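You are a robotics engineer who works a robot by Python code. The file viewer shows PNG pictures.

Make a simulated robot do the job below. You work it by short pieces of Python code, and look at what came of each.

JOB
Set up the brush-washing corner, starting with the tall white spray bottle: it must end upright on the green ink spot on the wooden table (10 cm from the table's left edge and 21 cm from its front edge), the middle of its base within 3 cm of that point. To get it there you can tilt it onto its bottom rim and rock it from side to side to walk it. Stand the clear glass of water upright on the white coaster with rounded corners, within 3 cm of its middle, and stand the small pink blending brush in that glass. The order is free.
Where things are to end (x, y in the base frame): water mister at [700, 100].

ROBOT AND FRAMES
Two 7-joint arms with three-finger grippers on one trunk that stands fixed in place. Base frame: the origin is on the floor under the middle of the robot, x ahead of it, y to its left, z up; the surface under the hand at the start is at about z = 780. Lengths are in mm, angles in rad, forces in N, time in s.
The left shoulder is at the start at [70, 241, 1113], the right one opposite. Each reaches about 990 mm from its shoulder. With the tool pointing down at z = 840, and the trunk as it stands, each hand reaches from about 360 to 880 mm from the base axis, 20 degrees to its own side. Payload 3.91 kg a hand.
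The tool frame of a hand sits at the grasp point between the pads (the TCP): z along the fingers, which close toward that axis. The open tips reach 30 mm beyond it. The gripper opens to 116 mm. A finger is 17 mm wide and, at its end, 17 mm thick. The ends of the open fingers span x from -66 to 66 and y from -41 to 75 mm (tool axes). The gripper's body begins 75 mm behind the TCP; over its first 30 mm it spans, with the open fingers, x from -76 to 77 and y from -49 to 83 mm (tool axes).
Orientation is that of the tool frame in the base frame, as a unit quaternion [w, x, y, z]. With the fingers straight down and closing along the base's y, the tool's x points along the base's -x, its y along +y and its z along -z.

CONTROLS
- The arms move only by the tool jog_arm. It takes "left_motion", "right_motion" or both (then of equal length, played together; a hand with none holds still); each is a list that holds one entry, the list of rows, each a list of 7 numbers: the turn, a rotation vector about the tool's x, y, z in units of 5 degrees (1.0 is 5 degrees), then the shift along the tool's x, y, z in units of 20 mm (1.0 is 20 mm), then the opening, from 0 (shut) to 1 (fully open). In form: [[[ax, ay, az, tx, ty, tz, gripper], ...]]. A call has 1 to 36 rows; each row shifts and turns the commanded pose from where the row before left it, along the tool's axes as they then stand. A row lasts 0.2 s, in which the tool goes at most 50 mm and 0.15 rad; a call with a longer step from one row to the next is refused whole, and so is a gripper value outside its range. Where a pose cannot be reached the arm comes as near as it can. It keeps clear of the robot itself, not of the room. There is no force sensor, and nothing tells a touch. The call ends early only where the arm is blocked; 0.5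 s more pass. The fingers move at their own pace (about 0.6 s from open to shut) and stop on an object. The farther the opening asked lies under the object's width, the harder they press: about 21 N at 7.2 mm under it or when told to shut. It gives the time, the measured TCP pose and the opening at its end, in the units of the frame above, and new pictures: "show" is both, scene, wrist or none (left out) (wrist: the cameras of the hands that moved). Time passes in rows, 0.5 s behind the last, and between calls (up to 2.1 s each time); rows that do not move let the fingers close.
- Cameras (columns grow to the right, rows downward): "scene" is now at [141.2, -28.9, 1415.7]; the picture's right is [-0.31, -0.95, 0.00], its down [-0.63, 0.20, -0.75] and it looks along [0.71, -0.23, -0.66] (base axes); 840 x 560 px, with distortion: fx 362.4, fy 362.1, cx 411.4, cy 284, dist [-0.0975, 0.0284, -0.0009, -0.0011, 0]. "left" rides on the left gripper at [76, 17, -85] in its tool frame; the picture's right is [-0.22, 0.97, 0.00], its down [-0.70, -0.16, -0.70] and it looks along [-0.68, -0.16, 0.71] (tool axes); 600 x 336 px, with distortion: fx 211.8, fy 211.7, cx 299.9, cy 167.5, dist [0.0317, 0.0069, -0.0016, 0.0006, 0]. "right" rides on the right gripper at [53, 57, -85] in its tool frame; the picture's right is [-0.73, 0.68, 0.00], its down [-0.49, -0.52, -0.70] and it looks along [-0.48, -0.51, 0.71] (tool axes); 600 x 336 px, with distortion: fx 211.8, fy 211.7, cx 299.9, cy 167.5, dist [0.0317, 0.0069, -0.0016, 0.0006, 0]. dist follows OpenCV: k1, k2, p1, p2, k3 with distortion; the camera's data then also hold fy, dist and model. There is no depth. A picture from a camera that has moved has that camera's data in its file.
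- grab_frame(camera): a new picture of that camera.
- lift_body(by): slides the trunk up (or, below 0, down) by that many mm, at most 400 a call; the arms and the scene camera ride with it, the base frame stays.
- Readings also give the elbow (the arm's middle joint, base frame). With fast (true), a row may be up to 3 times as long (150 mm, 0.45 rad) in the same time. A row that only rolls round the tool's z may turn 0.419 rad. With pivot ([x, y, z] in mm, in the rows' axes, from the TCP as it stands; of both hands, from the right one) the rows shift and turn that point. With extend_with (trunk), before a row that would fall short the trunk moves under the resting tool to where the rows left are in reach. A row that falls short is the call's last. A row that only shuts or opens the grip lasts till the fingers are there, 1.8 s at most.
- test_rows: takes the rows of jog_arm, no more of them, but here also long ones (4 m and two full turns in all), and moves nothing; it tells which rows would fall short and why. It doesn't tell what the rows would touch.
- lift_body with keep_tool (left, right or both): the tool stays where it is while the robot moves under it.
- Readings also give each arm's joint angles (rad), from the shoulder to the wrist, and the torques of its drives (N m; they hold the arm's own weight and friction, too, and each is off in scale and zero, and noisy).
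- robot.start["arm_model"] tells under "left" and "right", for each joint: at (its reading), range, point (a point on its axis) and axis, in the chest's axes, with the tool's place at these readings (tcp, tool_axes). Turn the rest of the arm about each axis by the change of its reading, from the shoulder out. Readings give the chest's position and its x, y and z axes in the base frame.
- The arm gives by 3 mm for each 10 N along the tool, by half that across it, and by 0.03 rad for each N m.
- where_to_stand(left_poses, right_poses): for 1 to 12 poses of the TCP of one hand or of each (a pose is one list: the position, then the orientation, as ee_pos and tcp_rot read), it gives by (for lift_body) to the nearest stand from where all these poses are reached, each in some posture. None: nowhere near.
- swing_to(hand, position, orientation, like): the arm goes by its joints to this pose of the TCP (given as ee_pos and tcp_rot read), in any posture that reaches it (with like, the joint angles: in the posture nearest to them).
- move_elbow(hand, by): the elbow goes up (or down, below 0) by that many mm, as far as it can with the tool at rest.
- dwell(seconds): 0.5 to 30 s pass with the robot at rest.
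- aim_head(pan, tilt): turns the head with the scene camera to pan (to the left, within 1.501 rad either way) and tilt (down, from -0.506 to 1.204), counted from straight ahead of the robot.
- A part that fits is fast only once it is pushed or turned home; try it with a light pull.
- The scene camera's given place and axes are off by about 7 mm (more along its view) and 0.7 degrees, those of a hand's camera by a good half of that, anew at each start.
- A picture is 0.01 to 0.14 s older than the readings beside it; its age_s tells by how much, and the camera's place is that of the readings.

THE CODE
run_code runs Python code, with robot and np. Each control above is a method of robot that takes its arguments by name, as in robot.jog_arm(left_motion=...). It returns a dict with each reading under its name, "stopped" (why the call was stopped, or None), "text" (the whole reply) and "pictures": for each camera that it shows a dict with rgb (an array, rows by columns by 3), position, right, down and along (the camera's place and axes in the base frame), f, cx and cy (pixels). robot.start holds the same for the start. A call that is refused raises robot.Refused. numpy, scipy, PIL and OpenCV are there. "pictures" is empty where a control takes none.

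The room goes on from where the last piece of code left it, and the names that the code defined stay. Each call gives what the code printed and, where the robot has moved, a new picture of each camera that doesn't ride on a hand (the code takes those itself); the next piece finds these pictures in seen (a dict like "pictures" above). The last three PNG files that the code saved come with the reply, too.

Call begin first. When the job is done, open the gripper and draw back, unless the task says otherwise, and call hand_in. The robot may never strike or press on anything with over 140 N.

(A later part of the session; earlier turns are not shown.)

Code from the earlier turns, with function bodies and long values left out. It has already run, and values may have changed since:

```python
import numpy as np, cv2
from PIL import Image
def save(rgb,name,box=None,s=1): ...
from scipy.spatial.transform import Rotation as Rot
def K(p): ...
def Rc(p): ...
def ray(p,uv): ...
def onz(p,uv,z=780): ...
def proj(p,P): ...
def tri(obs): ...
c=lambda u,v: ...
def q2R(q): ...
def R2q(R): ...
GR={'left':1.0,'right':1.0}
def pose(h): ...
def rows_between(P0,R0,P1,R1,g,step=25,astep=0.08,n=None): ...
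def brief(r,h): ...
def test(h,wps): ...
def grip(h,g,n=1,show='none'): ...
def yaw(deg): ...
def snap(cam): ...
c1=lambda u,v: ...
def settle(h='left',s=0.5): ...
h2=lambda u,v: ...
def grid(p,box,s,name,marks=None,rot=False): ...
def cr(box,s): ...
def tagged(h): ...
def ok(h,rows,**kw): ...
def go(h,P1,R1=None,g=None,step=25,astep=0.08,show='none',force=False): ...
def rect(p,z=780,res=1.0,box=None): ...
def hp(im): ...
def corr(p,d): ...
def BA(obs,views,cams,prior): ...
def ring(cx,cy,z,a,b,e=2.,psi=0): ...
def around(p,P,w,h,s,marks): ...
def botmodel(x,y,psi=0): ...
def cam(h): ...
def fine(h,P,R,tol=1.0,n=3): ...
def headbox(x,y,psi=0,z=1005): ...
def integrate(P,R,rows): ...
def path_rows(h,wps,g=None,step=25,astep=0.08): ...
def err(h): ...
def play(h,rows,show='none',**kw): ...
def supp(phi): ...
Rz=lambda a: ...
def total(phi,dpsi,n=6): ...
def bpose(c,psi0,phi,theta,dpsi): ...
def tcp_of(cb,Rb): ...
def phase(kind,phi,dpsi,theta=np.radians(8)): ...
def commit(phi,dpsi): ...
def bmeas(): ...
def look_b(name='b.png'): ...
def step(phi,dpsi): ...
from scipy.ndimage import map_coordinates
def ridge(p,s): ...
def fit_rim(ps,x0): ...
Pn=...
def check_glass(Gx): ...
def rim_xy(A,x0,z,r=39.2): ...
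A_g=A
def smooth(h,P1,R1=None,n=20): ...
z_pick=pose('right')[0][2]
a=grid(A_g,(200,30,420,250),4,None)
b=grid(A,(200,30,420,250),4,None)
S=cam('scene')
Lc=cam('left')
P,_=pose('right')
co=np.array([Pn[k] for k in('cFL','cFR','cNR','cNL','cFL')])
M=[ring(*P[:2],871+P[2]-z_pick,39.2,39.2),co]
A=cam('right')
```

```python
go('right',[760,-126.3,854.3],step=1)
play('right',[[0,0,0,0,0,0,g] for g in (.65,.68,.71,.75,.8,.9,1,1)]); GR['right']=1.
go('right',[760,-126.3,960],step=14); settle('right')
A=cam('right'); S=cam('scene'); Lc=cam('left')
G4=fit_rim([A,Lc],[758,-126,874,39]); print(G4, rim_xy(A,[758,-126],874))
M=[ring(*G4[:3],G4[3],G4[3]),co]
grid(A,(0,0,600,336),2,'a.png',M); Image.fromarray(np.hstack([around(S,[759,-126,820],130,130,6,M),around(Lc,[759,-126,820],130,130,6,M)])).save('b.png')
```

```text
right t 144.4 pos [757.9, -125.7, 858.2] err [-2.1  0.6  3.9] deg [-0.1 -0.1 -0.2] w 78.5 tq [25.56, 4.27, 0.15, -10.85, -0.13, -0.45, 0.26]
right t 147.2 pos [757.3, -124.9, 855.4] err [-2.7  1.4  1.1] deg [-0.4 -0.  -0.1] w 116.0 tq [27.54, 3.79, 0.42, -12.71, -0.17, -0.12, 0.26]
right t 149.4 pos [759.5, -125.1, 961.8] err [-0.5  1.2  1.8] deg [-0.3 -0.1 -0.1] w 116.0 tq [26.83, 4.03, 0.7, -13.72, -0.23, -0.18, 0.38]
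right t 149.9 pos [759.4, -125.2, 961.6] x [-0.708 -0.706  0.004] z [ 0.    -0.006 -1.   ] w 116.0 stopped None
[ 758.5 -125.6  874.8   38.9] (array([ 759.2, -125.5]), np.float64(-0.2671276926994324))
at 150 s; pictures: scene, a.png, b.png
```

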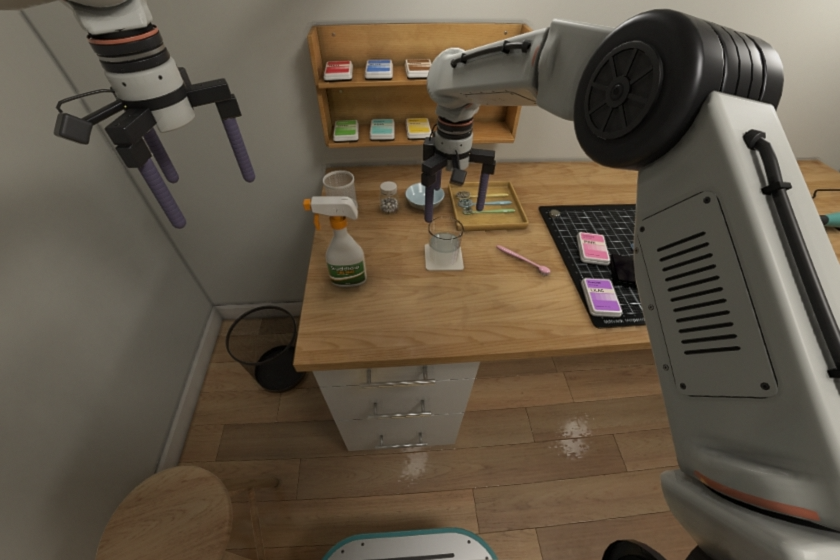

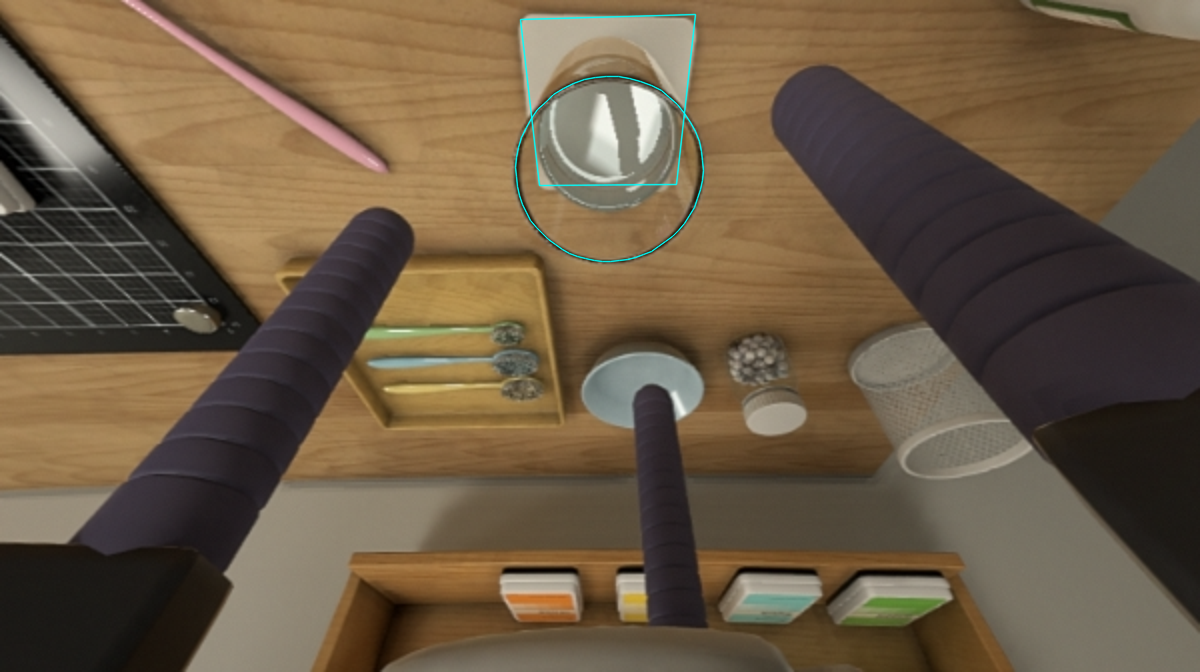

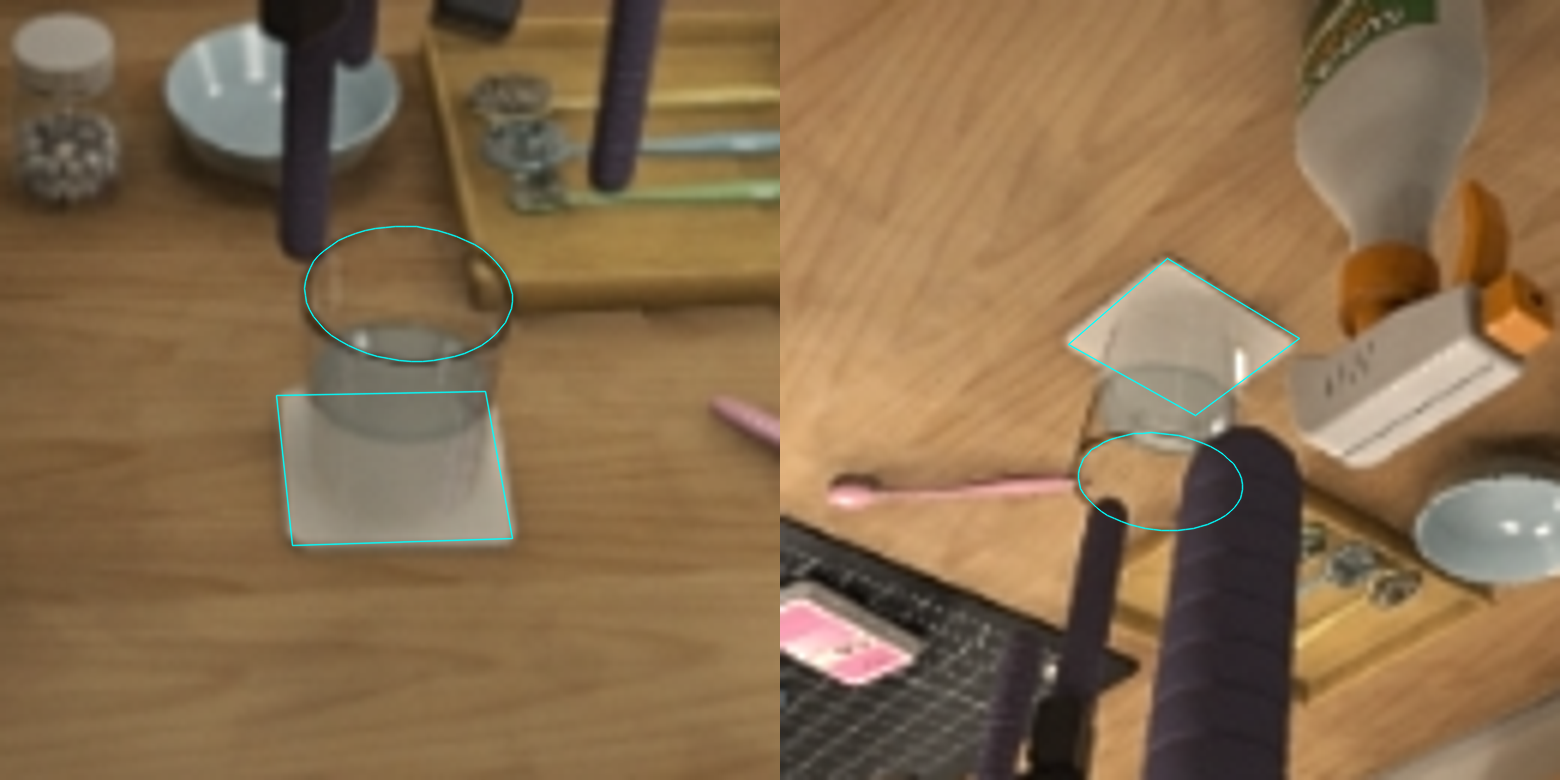

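```python
go('right',[720,-290,940],yaw(45)); 
go('right',[700,-290,880],yaw(0),step=15); settle('right'); B1=cam('right')
hdir=np.array([.73,.683,0]); hdir/=np.linalg.norm(hdir)
def Rins(h,a,sgn):
    a=np.radians(a); z=np.cos(a)*h+np.array([0,0,-np.sin(a)]); up=np.sin(a)*h+np.array([0,0,np.cos(a)]); x=sgn*up
    return Rot.from_matrix(np.array([x,np.cross(z,x),z]).T)
for sgn in (1,-1):
    print('sgn',sgn); Rp=Rins(hdir,90,sgn)
    w=[([760,-292,900],yaw(-70 if sgn==1 else 20)),([760,-292,900],Rp),([760,-292,811],Rp),([760,-292,960],Rp),([740,-250,990],Rins(hdir,55,sgn)),([760,-200,1010],Rins(hdir,20,sgn)),([768,-116,1010],Rins(hdir,20,sgn)),([768,-116,900],Rins(hdir,20,sgn))]
    test('right',w)
save(B1['rgb'],'a.png',s=2)
```

```text
right t 151.8 pos [717.3, -291.3, 942.0] err [-2.7 -1.3  2. ] deg [ 0.1 -0.2 -0.1] w 116.0 tq [24.15, -3.38, 1.64, -12.94, -0.23, -0.13, 0.34]
right t 154.2 pos [697.2, -290.7, 881.7] err [-2.8 -0.7  1.7] deg [0.  0.2 0. ] w 116.0 tq [24.9, -0.21, -1.28, -11.55, -0.32, -0.07, 0.23]
right t 154.7 pos [697.3, -290.5, 881.9] x [-1.     0.     0.004] z [-0.004  0.    -1.   ] w 116.0 stopped None
sgn 1
every row is in reach
sgn -1
every row is in reach
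at 155 s; pictures: scene, a.png
```

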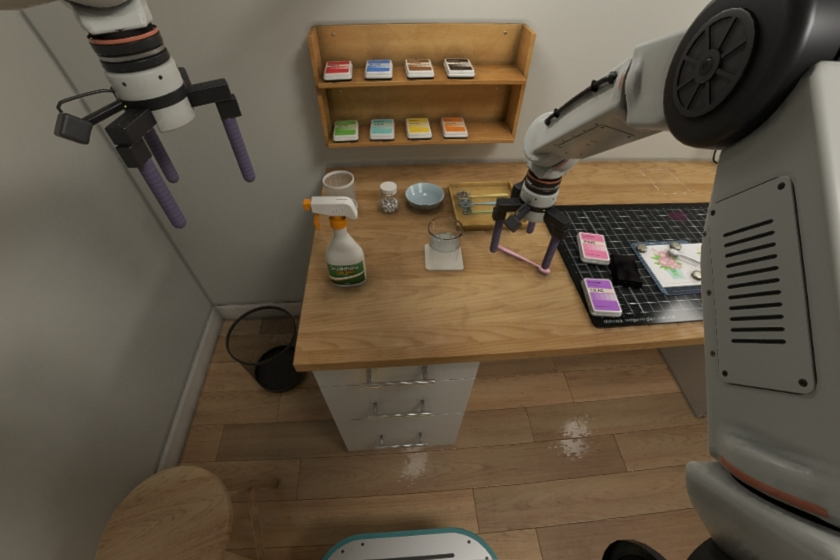

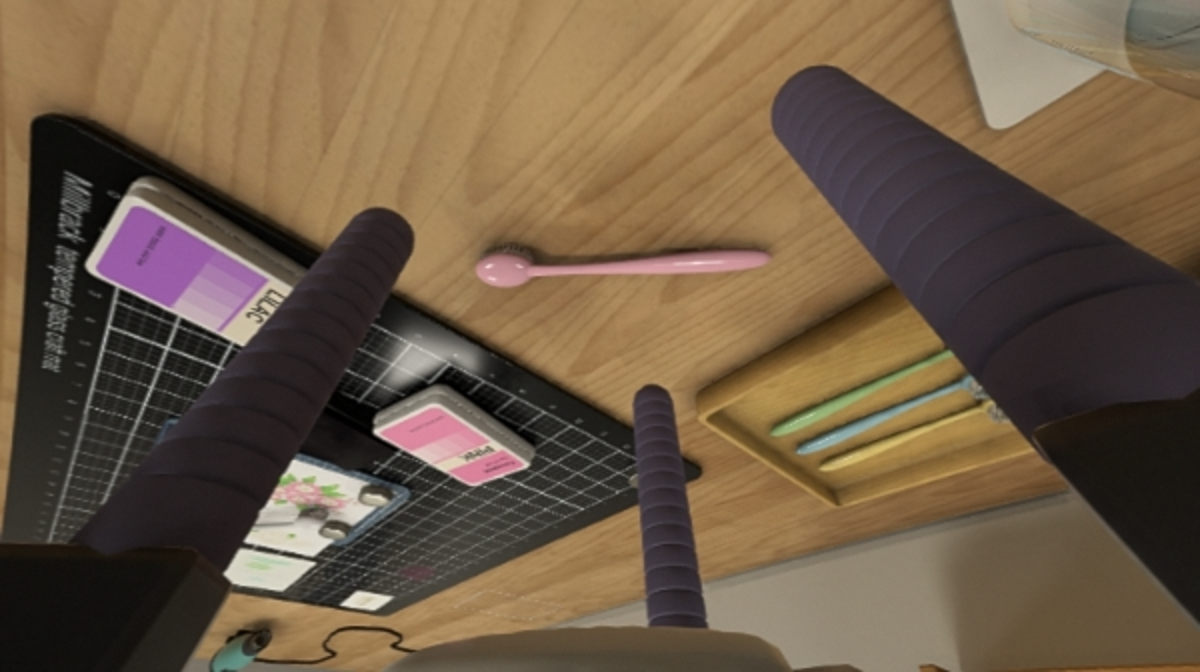

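```python
go('right',[750,-300,885],yaw(-70),g=.45); settle('right'); B2=cam('right')
Rp=Rins(hdir,90,1)
go('right',[760,-292,880],Rp); r=settle('right'); B3=cam('right'); print(r['right_joint angles'])
def pink(p):
    hsv=cv2.cvtColor(p['rgb'],cv2.COLOR_RGB2HSV); rgb=p['rgb'].astype(int)
    return ((rgb[...,2]-rgb[...,1]>-8)&(rgb[...,0]-rgb[...,1]>25)&(rgb[...,0]>90))
T=[]
for p_ in (B1,B2,B3):
    T.append(around(p_,[735,-315,788],190,190,4,[np.array([Pn['btail'],Pn['bhead']])]))
Image.fromarray(np.hstack(T)).save('a.png')
for p_ in (B1,B2,B3): print(proj(p_,[735,-315,788]))
```

```text
right t 158.3 pos [747.7, -299.9, 887.0] err [-2.3  0.1  2. ] deg [-0.3  0.   0.5] w 51.7 tq [26.75, -0.67, -6.18, -12.52, -0.27, -0.08, 0.29]
right t 158.8 pos [747.6, -299.9, 886.9] x [-0.35   0.937 -0.004] z [-0.001 -0.004 -1.   ] w 51.7 stopped None
right t 162.2 pos [758.0, -290.9, 883.2] err [-2.   1.1  3.2] deg [-0.2 -0.2  0.3] w 51.7 tq [26.86, 1.64, -8.31, -12.11, -0.27, -0.17, 0.26]
right t 162.7 pos [758.2, -291.3, 883.3] x [0.726 0.688 0.   ] z [ 0.003 -0.003 -1.   ] w 51.7 stopped None
[2.084, -0.143, -0.38, 1.087, 0.806, -1.267, 2.438]
[[312.7 130.7]]
[[296.  107.1]]
[[328.8 113.2]]
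at 163 s; pictures: scene
```

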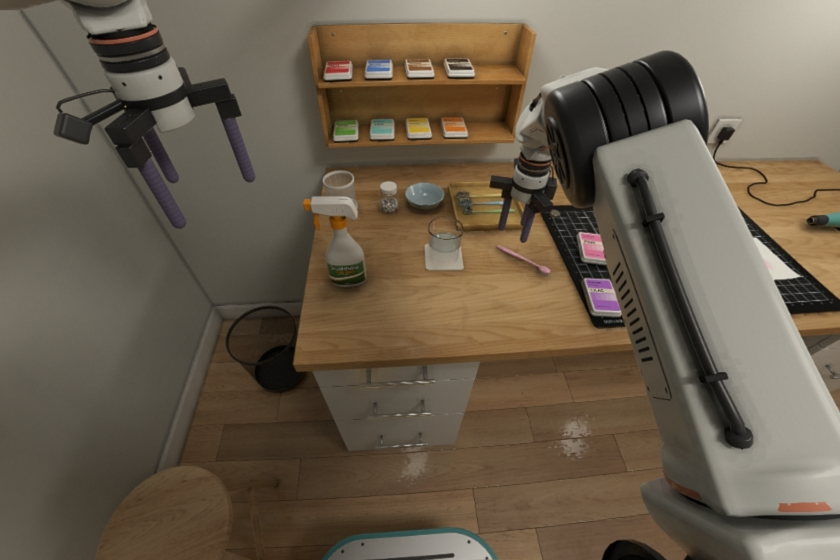

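View /workdir/runs/start0/a.png

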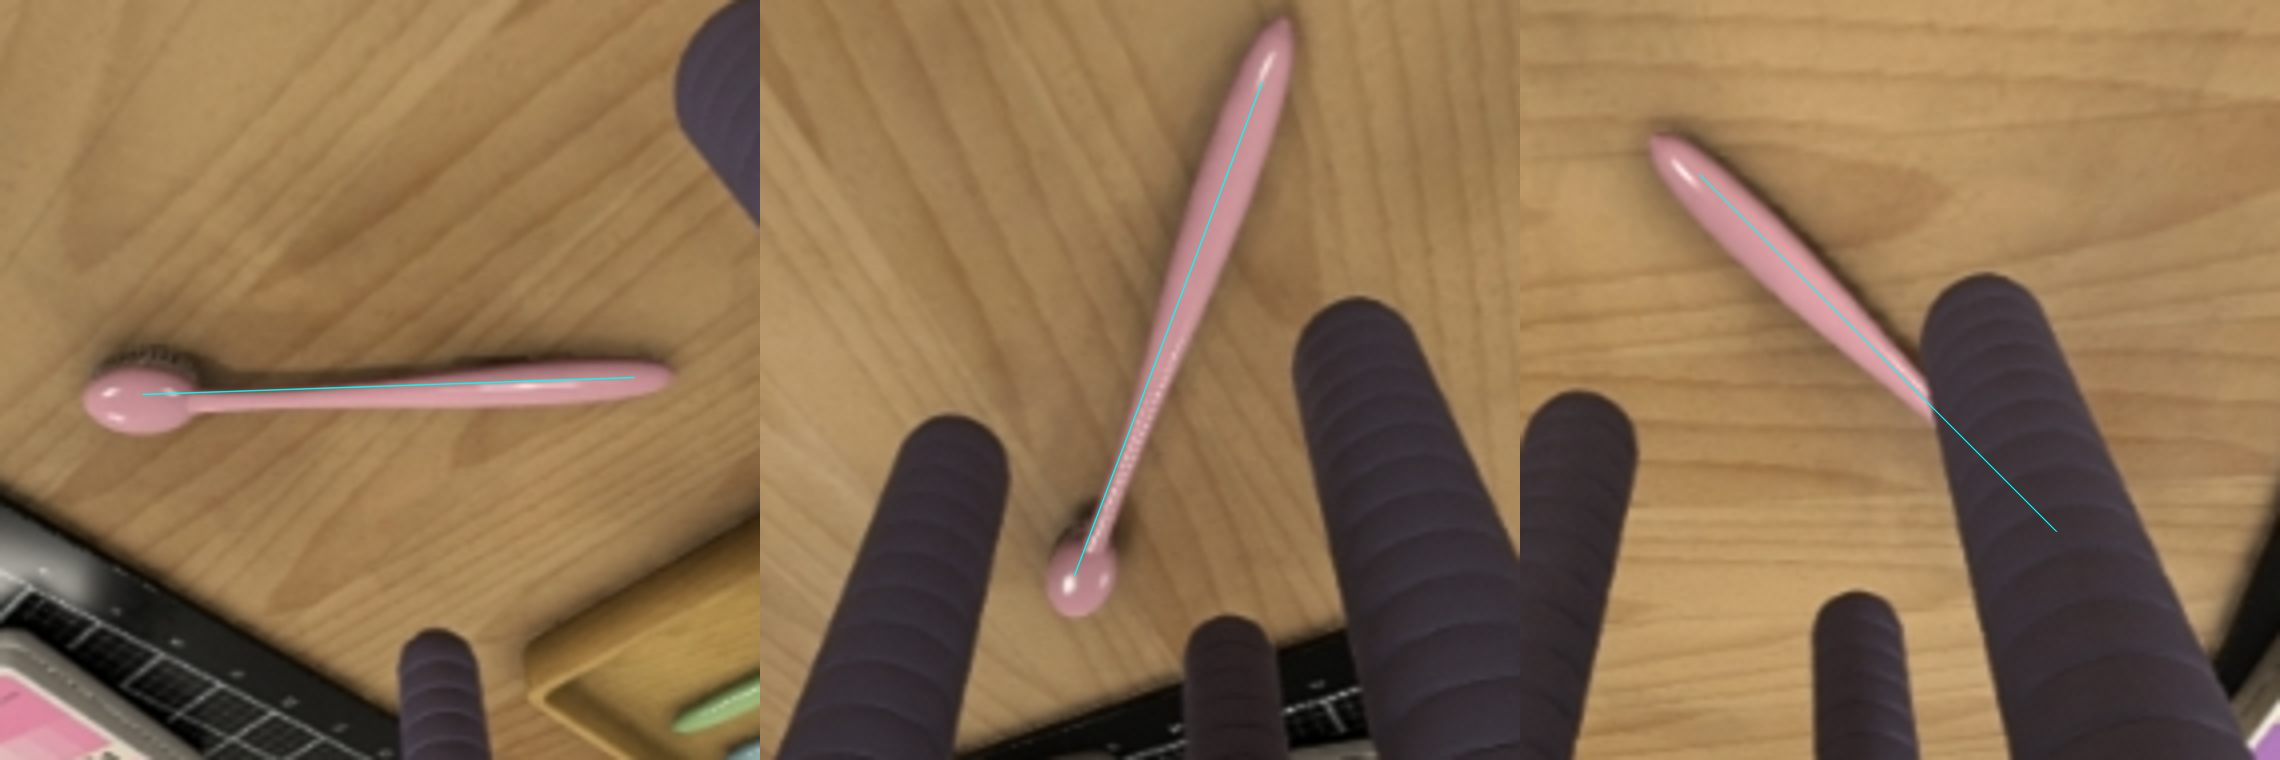

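```python
def boxof(p,P,w=190):
    u,v=proj(p,P)[0]; return (int(u-w/2),int(v-w/2))
k1,k2,k3=[cr(boxof(p_,[735,-315,788]),4) for p_ in (B1,B2,B3)]
tail,e=tri([(B1,k1(674,377)),(B2,k2(1286-760,17)),(B3,k3(1653-1520,136))]); print(tail,e)
head,e=tri([(B1,k1(140,399)),(B2,k2(1081-760,577))]); print(head,e)
htip,e=tri([(B1,k1(84,400)),(B2,k2(1069-760,615))]); print(htip,e)
ax=(tail-head)/np.linalg.norm(tail-head); print(ax*100,np.linalg.norm(tail-htip),np.degrees(np.arctan2(ax[1],ax[0])))
side=np.cross([0,0,1],ax); side/=np.linalg.norm(side)
for s in range(5,130,10):
    c_=tail-ax*s; out=[]
    for p_ in (B1,B2,B3):
        ts=np.arange(-14,14,.1); uv=proj(p_,c_+ts[:,None]*side); rgb=p_['rgb'].astype('f4')
        v=map_coordinates(rgb[...,2]-rgb[...,1],uv[:,::-1].T,order=1); rr=map_coordinates(rgb[...,0],uv[:,::-1].T,order=1); m=ts[(v>-18)&(rr>100)]
        out.append(f'{(m.min()+m.max())/2:5.1f} w{np.ptp(m):5.1f}' if len(m) else '   --      ')
    print(s,c_,*out,sep=' | ')
```

```text
[ 789.5 -264.2  783.7] [np.float64(0.513548153593449), np.float64(0.2501161328013909), np.float64(0.6754477251780687)]
[ 691.6 -359.   791.4] [np.float64(0.024976196029737267), np.float64(0.024976196029548512)]
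[ 681.5 -369.   792.3] [np.float64(0.5120185895368734), np.float64(0.5120185895370049)]
[71.7 69.4 -5.6] 150.70334103229393 44.06184075478232
5 | [ 786.  -267.7  784. ] |   0.0 w  8.7 |  -0.0 w  8.4 |   0.6 w  9.3
15 | [ 778.8 -274.6  784.6] |  -0.3 w 11.8 |  -0.1 w 11.8 |   0.7 w 12.4
25 | [ 771.6 -281.6  785.1] |  -0.4 w 12.6 |  -0.2 w 12.6 |   0.8 w 12.9
35 | [ 764.4 -288.5  785.7] |  -0.6 w 12.4 |  -0.2 w 12.7 |   1.0 w 12.9
45 | [ 757.3 -295.5  786.2] |  -1.1 w 11.9 |  -0.2 w 12.3 |   1.0 w 12.2
55 | [ 750.1 -302.4  786.8] |  -1.1 w 10.7 |  -0.3 w 11.0 |   1.2 w 11.4
65 | [ 742.9 -309.4  787.4] |  -1.3 w  9.4 |  -0.4 w  9.5 |   1.1 w  9.8
75 | [ 735.7 -316.3  787.9] |  -1.5 w  8.2 |  -0.7 w  8.4 |   1.2 w  8.3
85 | [ 728.6 -323.2  788.5] |  -1.7 w  7.3 |  -0.5 w  7.3 |   3.1 w  3.4
95 | [ 721.4 -330.2  789.1] |  -1.7 w  6.7 |  -0.7 w  6.7 |   7.7 w  0.4
105 | [ 714.2 -337.1  789.6] |  -1.6 w  6.3 |  -0.5 w  6.8 |  13.4 w  0.0
115 | [ 707.  -344.1  790.2] |  -1.8 w  6.6 |  -0.8 w  6.3 |    --      
125 | [ 699.9 -351.   790.8] |  -0.8 w 13.1 |  -1.6 w 11.0 |    --
at 163 s; pictures: none, as the robot has not moved
```

```python
hdir=np.array([ax[0],ax[1],0]); hdir/=np.linalg.norm(hdir); Rp=Rins(hdir,90,1)
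gp=tail-ax*30; T0=gp-4.8*Rp.apply([0,1,0]); print(gp,T0)
off=np.array([1.8,-.5,0])
def brush_marks(t=tail,a=ax): return [np.array([t,t-a*150]),t-a*30]
go('right',np.r_[T0[:2],845]+off,Rp,step=10); B4=cam('right')
go('right',np.r_[T0[:2],826]+off,Rp,step=6); B5=cam('right')
Image.fromarray(np.hstack([grid(p_,(190,40,410,260),4,None,brush_marks()) for p_ in (B4,B5)])).save('b.png')
```

```text
[ 768.  -285.1  785.4] [ 764.7 -281.6  785.4]
right t 163.8 pos [764.6, -280.1, 846.4] err [-1.9  2.   1.4] deg [-0.4 -0.  -0.3] w 51.7 tq [28.28, 0.74, -8.68, -11.12, -0.36, 0.07, 0.3]
right t 164.9 pos [764.4, -281.9, 828.5] err [-2.1  0.2  2.5] deg [-0.4 -0.  -0.3] w 51.7 tq [28.37, 1.93, -8.34, -11.36, -0.27, 0.03, 0.18]
at 165 s; pictures: scene, b.png
```

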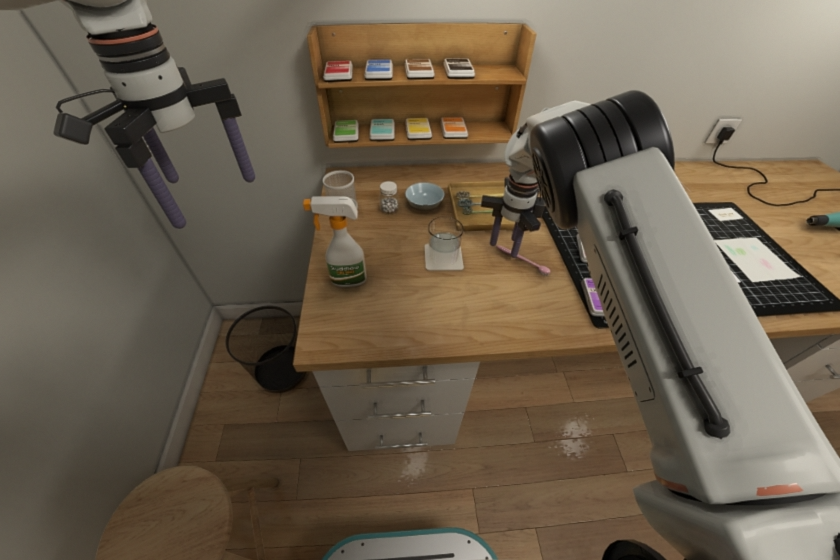

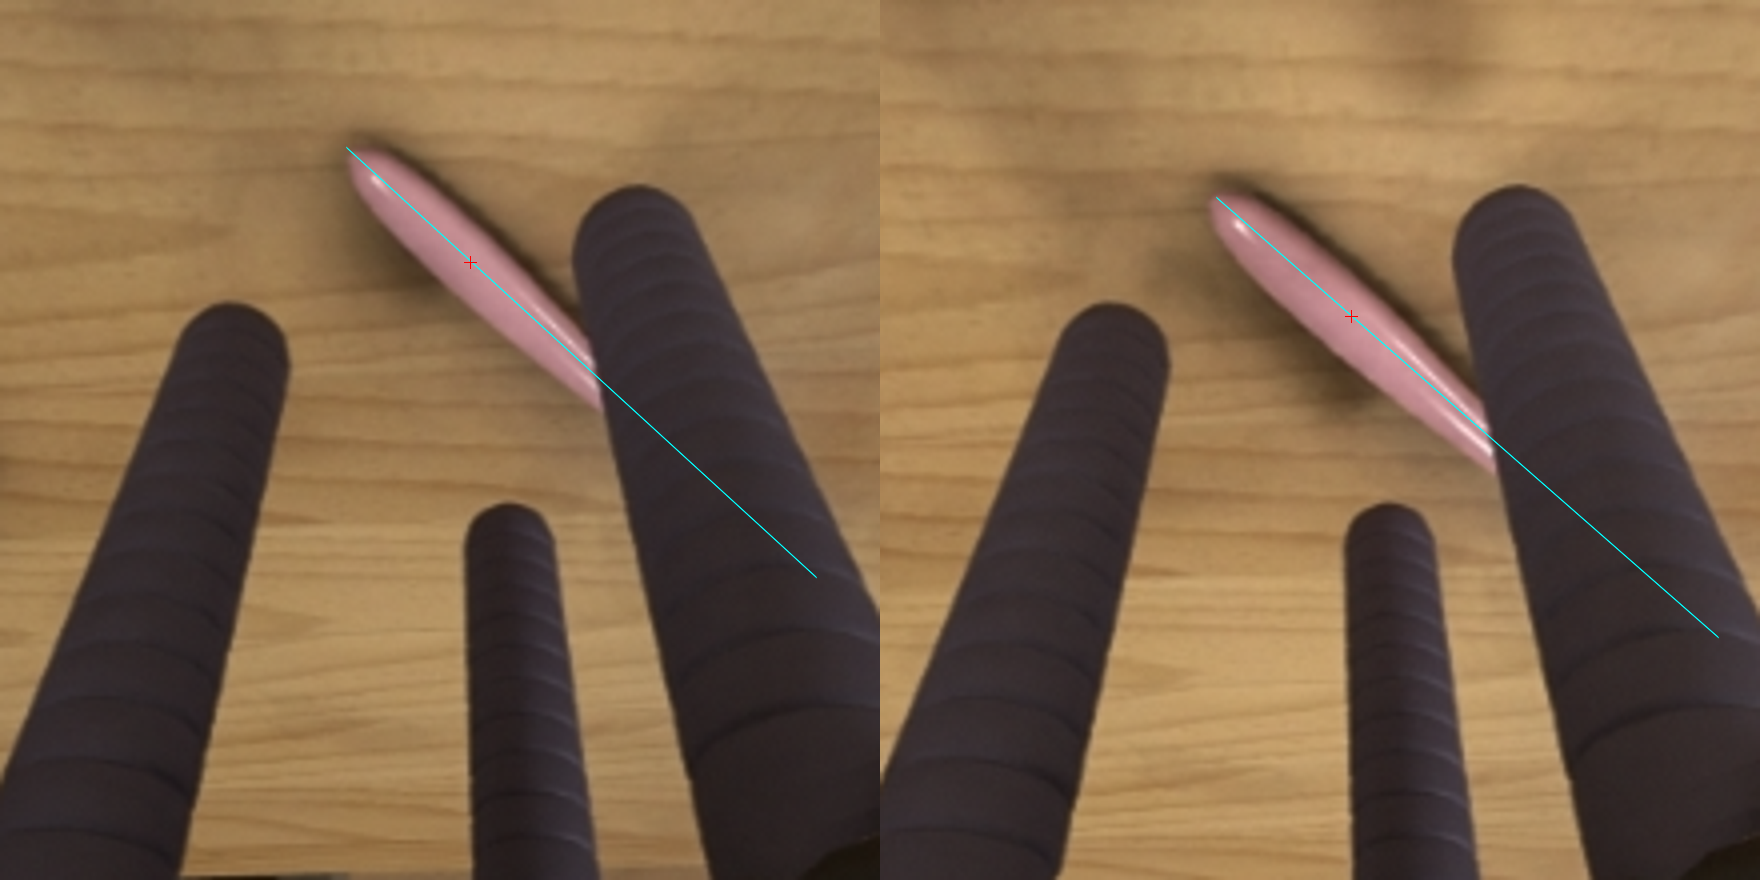

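```python
go('right',np.r_[T0[:2],815]+off,Rp,step=4)
for z in (812,810.5,809,807.5,806,804.5):
    go('right',np.r_[T0[:2],z]+off,Rp,step=1)
    if err('right')[0][2]>3.6: break
B6=cam('right'); grid(B6,(190,40,410,260),4,'b.png',brush_marks());
```

```text
right t 165.9 pos [765.4, -282.6, 816.6] err [-1.1 -0.5  1.6] deg [-0.4 -0.  -0.3] w 51.7 tq [27.94, 0.84, -8.41, -11.08, -0.25, 0.02, 0.28]
right t 166.8 pos [765.2, -282.0, 813.2] err [-1.3  0.1  1.2] deg [-0.4 -0.  -0.3] w 51.7 tq [27.98, 1.53, -8.52, -11.44, -0.3, -0.03, 0.38]
right t 167.4 pos [764.0, -282.5, 813.4] err [-2.5 -0.4  2.9] deg [-0.4 -0.  -0.3] w 51.7 tq [27.74, 1.67, -8.58, -11.68, -0.29, 0.07, 0.25]
right t 167.9 pos [765.8, -282.0, 810.9] err [-0.7  0.1  1.9] deg [-0.4 -0.  -0.3] w 51.7 tq [27.62, 1.08, -8.3, -11.67, -0.32, -0.1, 0.34]
right t 168.4 pos [764.3, -282.9, 810.6] err [-2.2 -0.8  3.1] deg [-0.4 -0.  -0.3] w 51.7 tq [28.11, 1.47, -8.05, -10.97, -0.31, 0.04, 0.25]
right t 169.0 pos [764.1, -281.7, 810.7] err [-2.4  0.4  4.7] deg [-0.4 -0.  -0.3] w 51.7 tq [26.57, 0.28, -6.75, -11.55, -0.15, 0.09, 0.43]
at 169 s; pictures: scene, b.png
```

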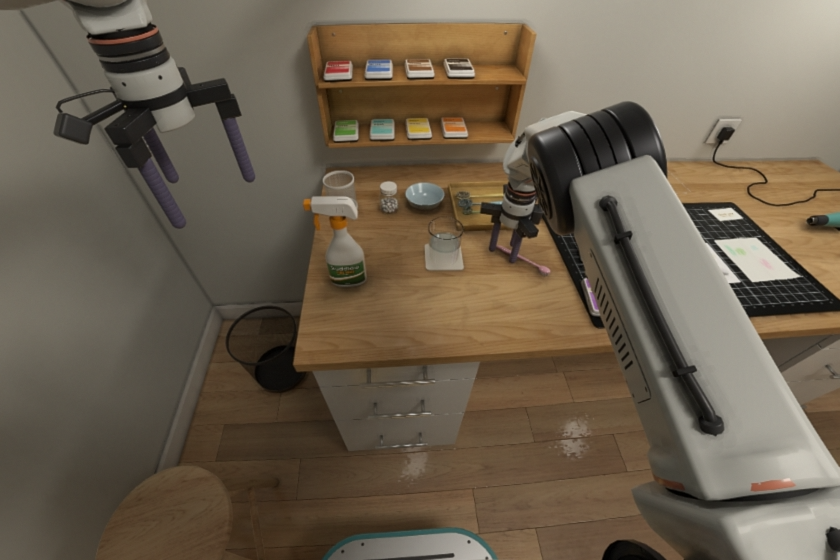

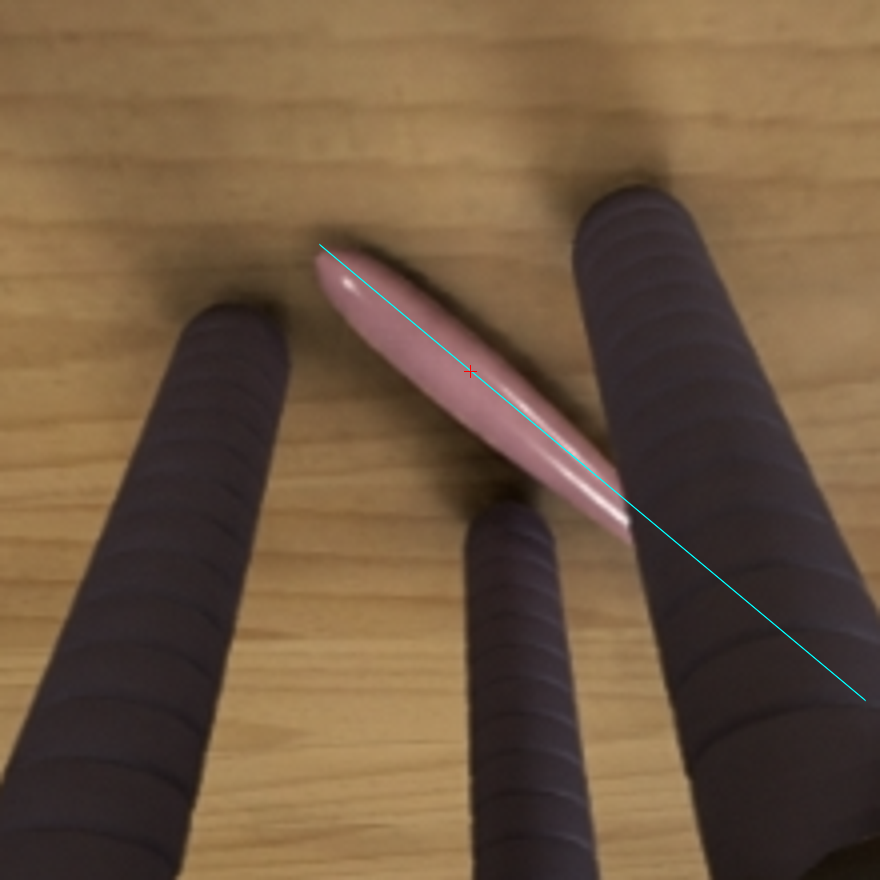

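```python
go('right',np.r_[T0[:2],809.3]+off,Rp,step=2)
play('right',[[0,0,0,0,0,0,g] for g in (.38,.32,.27,.23,.20,.17,.14,.14,.14)]); GR['right']=.14
settle('right'); B7=cam('right'); Pg,Rg=pose('right')
go('right',np.r_[T0[:2],835]+off,Rp,step=5); settle('right'); B8=cam('right'); S=cam('scene')
Image.fromarray(np.hstack([grid(p_,(200,60,460,300),3,None) for p_ in (B7,B8)]+[around(S,[745,-305,820],120,120,6,None)])).save('b.png')
```

```text
right t 169.7 pos [766.0, -283.7, 812.5] err [-0.5 -1.6  3.2] deg [-0.4 -0.  -0.3] w 51.7 tq [28.58, 1.14, -8.31, -11.33, -0.22, -0.1, 0.38]
right t 173.3 pos [765.9, -283.7, 812.8] err [-0.6 -1.6  3.5] deg [-0.4 -0.  -0.1] w 15.5 tq [26.4, 0.28, -7.09, -9.15, -0.25, -0.17, 0.23]
right t 173.8 pos [765.9, -283.5, 812.8] x [ 0.72   0.694 -0.005] z [ 0.001 -0.008 -1.   ] w 15.5 stopped None
right t 175.5 pos [764.9, -281.4, 836.5] err [-1.6  0.7  1.5] deg [-0.3  0.2 -0.1] w 15.5 tq [27.39, 1.54, -8.45, -11.7, -0.24, -0.11, 0.27]
right t 176.0 pos [764.9, -281.4, 836.5] x [ 0.72   0.694 -0.007] z [-0.004 -0.006 -1.   ] w 15.5 stopped None
at 176 s; pictures: scene
```

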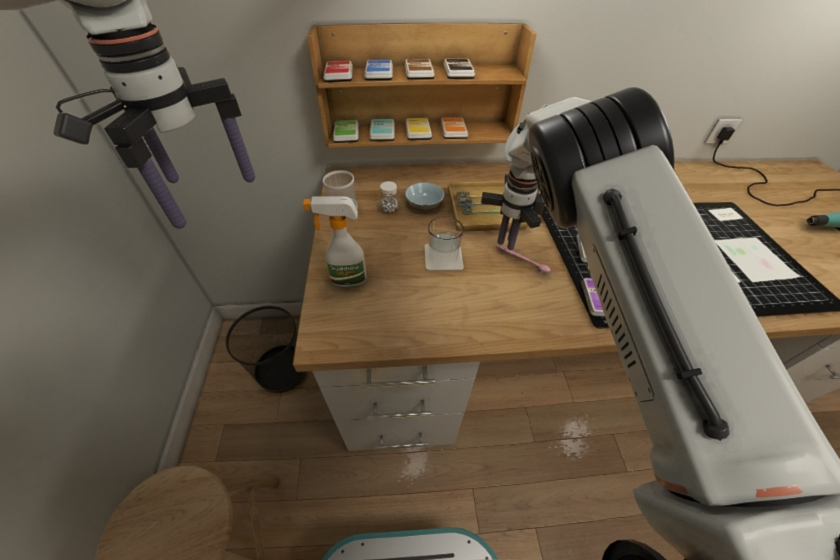

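View /workdir/runs/start0/b.png

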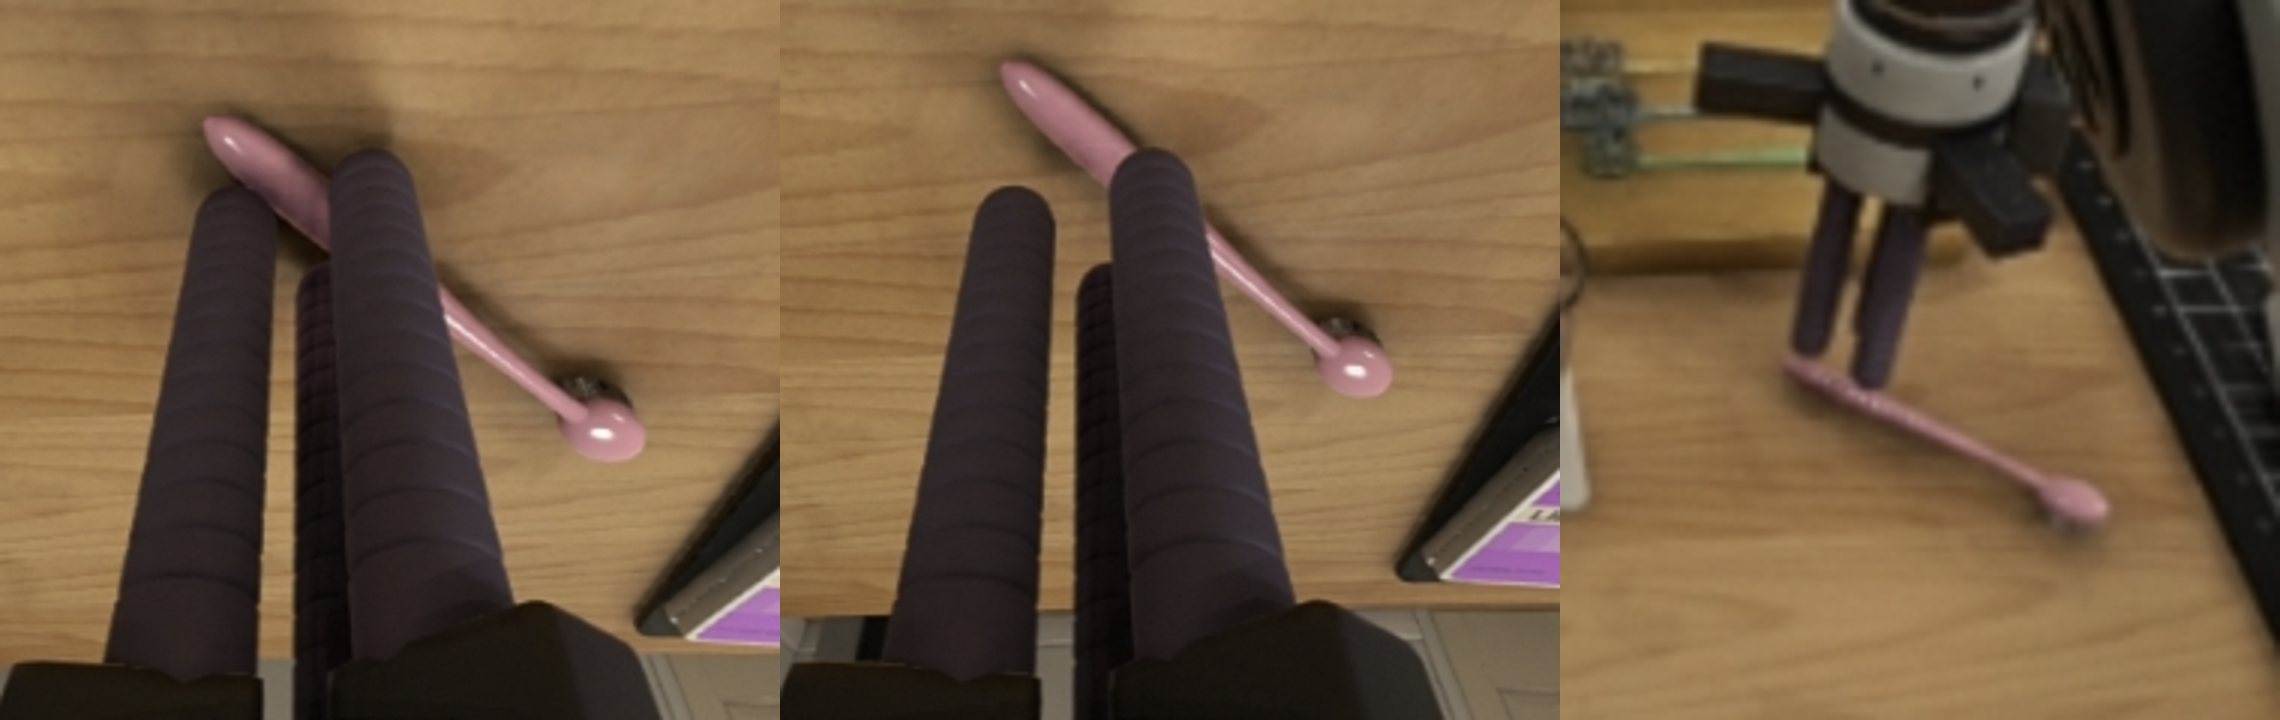

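```python
kk=cr((200,60),3)
t2=onz(B8,kk(1004-780,64),784); h2_=onz(B8,kk(1355-780,367),792); print(t2,h2_,tail,head)
t3=onz(B7,kk(206,120),784); h3_=onz(B7,kk(603,430),792); print(t3,h3_)
tail=(t2+t3)/2; head=(h2_+h3_)/2; ax=(tail-head)/np.linalg.norm(tail-head); print(np.degrees(np.arctan2(ax[1],ax[0])))
hdir=np.array([ax[0],ax[1],0]); hdir/=np.linalg.norm(hdir); Rp=Rins(hdir,90,1)
SG=50; gp=tail-ax*SG; T0=gp-4.6*Rp.apply([0,1,0]); print(gp,T0)
grip('right',.40,2)
go('right',np.r_[T0[:2],830]+off,Rp,step=8)
go('right',np.r_[T0[:2],813]+off,Rp,step=4)
for z in (810,808,806.8):
    go('right',np.r_[T0[:2],z]+off,Rp,step=1)
B6=cam('right'); grid(B6,(190,40,450,280),4,'a.png',[np.array([tail,tail-ax*150]),gp]);
```

```text
[ 789.6 -263.9  784. ] [ 694.2 -360.4  792. ] [ 789.5 -264.2  783.7] [ 691.6 -359.   791.4]
[ 788.5 -263.3  784. ] [ 694. -362.  792.]
45.78617339040093
[ 754.3 -299.4  786.9] [ 751.  -296.1  786.9]
right t 176.8 pos [765.0, -281.0, 836.4] err [-1.5  1.1  1.4] deg [-0.3 -0.1 -0.1] w 46.8 tq [27.84, 0.46, -8.22, -11.5, -0.29, -0.01, 0.24]
right t 177.8 pos [751.1, -295.1, 831.9] err [-1.7  1.5  1.9] deg [-0.1 -0.2  0. ] w 46.8 tq [27.06, 1.13, -8.9, -11.42, -0.37, -0.07, 0.28]
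right t 179.3 pos [751.5, -297.6, 815.2] err [-1.3 -1.   2.2] deg [-0.1 -0.2  0. ] w 46.8 tq [27.3, 0.17, -8.0, -12.06, -0.2, 0.06, 0.34]
right t 180.3 pos [751.7, -296.3, 812.7] err [-1.1  0.3  2.7] deg [-0.1 -0.2  0. ] w 46.8 tq [28.02, -0.13, -8.44, -10.52, -0.31, 0.02, 0.19]
right t 181.0 pos [751.1, -296.0, 808.6] err [-1.7  0.6  0.6] deg [-0.1 -0.2  0. ] w 46.8 tq [27.51, 0.09, -8.42, -11.13, -0.21, -0.03, 0.27]
right t 181.5 pos [751.3, -295.7, 808.6] err [-1.5  0.9  1.8] deg [-0.1 -0.2  0. ] w 46.8 tq [26.1, 0.61, -7.61, -10.53, -0.13, -0.18, 0.32]
at 182 s; pictures: scene, a.png
```

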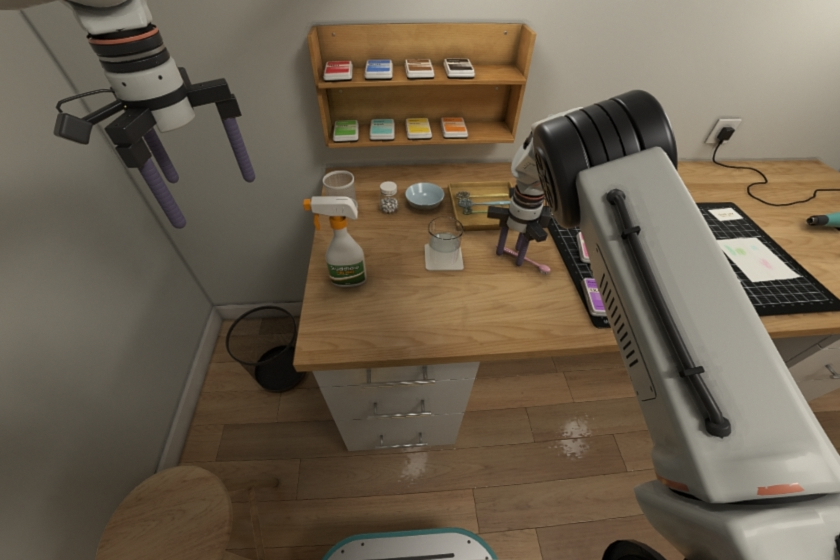

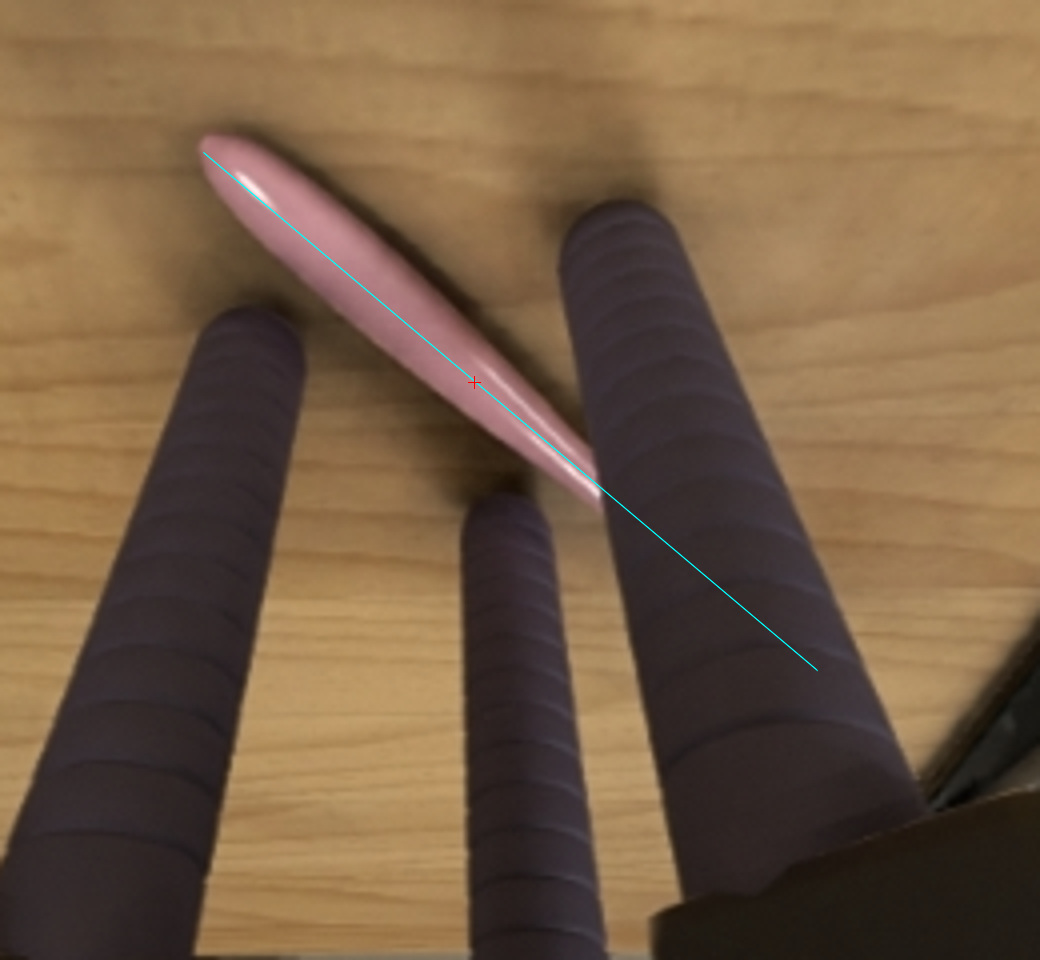

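```python
go('right',np.r_[T0[:2],805.8]+off,Rp,step=1)
play('right',[[0,0,0,0,0,0,g] for g in (.34,.29,.25,.22,.19,.16,.125,.125,.125)]); GR['right']=.125
settle('right'); B7=cam('right'); Pg,Rg=pose('right')
grid(B7,(190,40,450,280),4,'a.png',[np.array([tail,tail-ax*150]),gp]);
```

```text
right t 181.8 pos [751.3, -295.7, 808.5] err [-1.5  0.9  2.7] deg [-0.1 -0.   0. ] w 46.8 tq [24.62, 2.21, -8.07, -9.9, -0.36, 0.14, 0.29]
right t 185.0 pos [751.4, -296.1, 808.5] err [-1.4  0.5  2.7] deg [ 0.2 -0.1 -0.1] w 17.8 tq [25.41, 1.24, -7.94, -9.39, -0.38, 0.09, 0.28]
right t 185.5 pos [751.4, -296.1, 808.5] x [0.699 0.715 0.003] z [ 0.001  0.003 -1.   ] w 17.8 stopped None
at 186 s; pictures: scene, a.png
```

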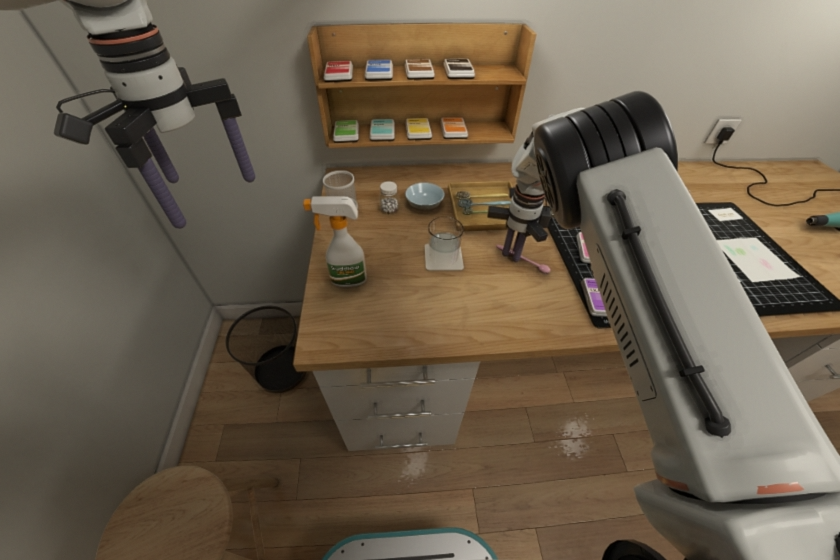

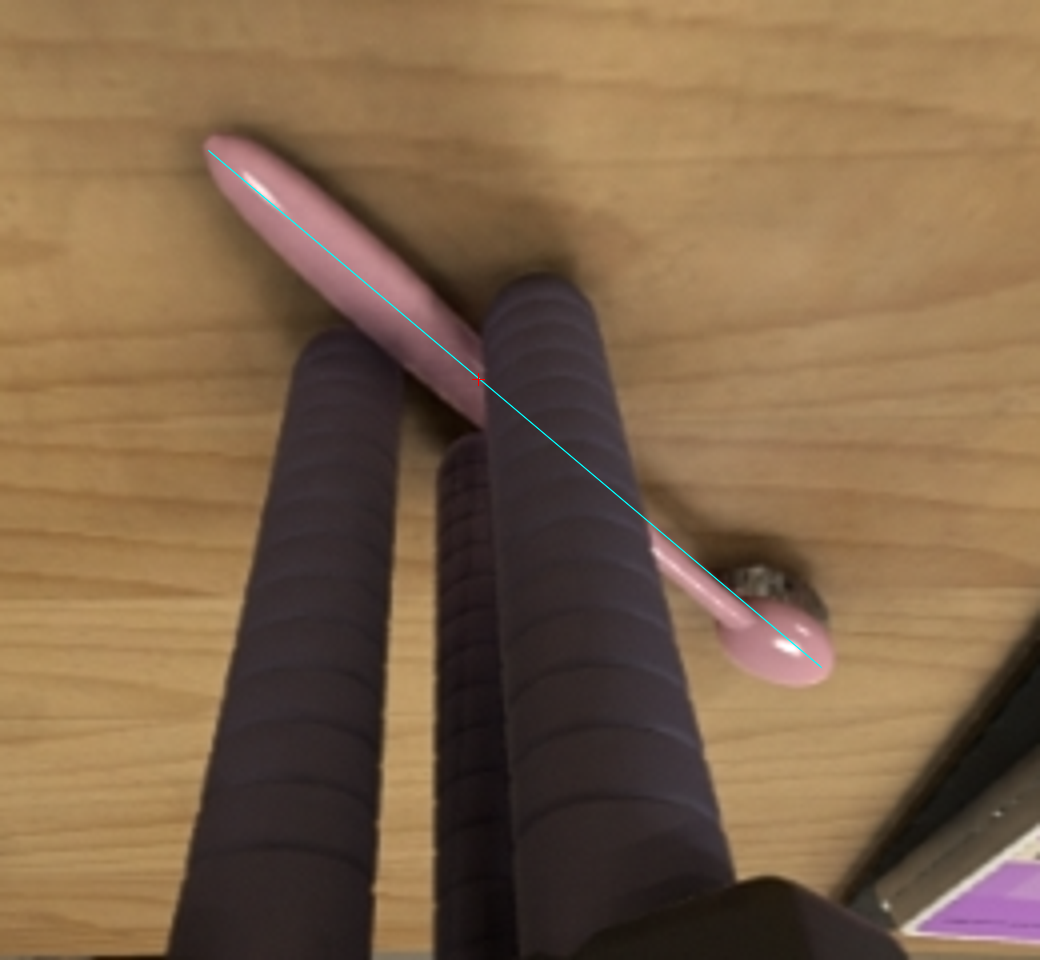

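```python
go('right',np.r_[T0[:2],822]+off,Rp,step=2.5); settle('right',1.5); B8=cam('right'); S=cam('scene')
Image.fromarray(np.hstack([grid(p_,(200,50,460,290),3,None) for p_ in (B7,B8)]+[around(S,[745,-305,820],120,120,6,None)])).resize((1710,540)).save('a.png')
```

```text
right t 187.1 pos [751.6, -296.3, 824.2] err [-1.2  0.3  2.2] deg [-0.   0.1  0. ] w 17.1 tq [27.77, 2.21, -8.4, -11.58, -0.43, -0.07, 0.25]
right t 188.6 pos [751.5, -296.7, 823.8] x [ 0.697  0.717 -0.002] z [-0.002 -0.001 -1.   ] w 17.1 stopped None
at 189 s; pictures: scene, a.png
```

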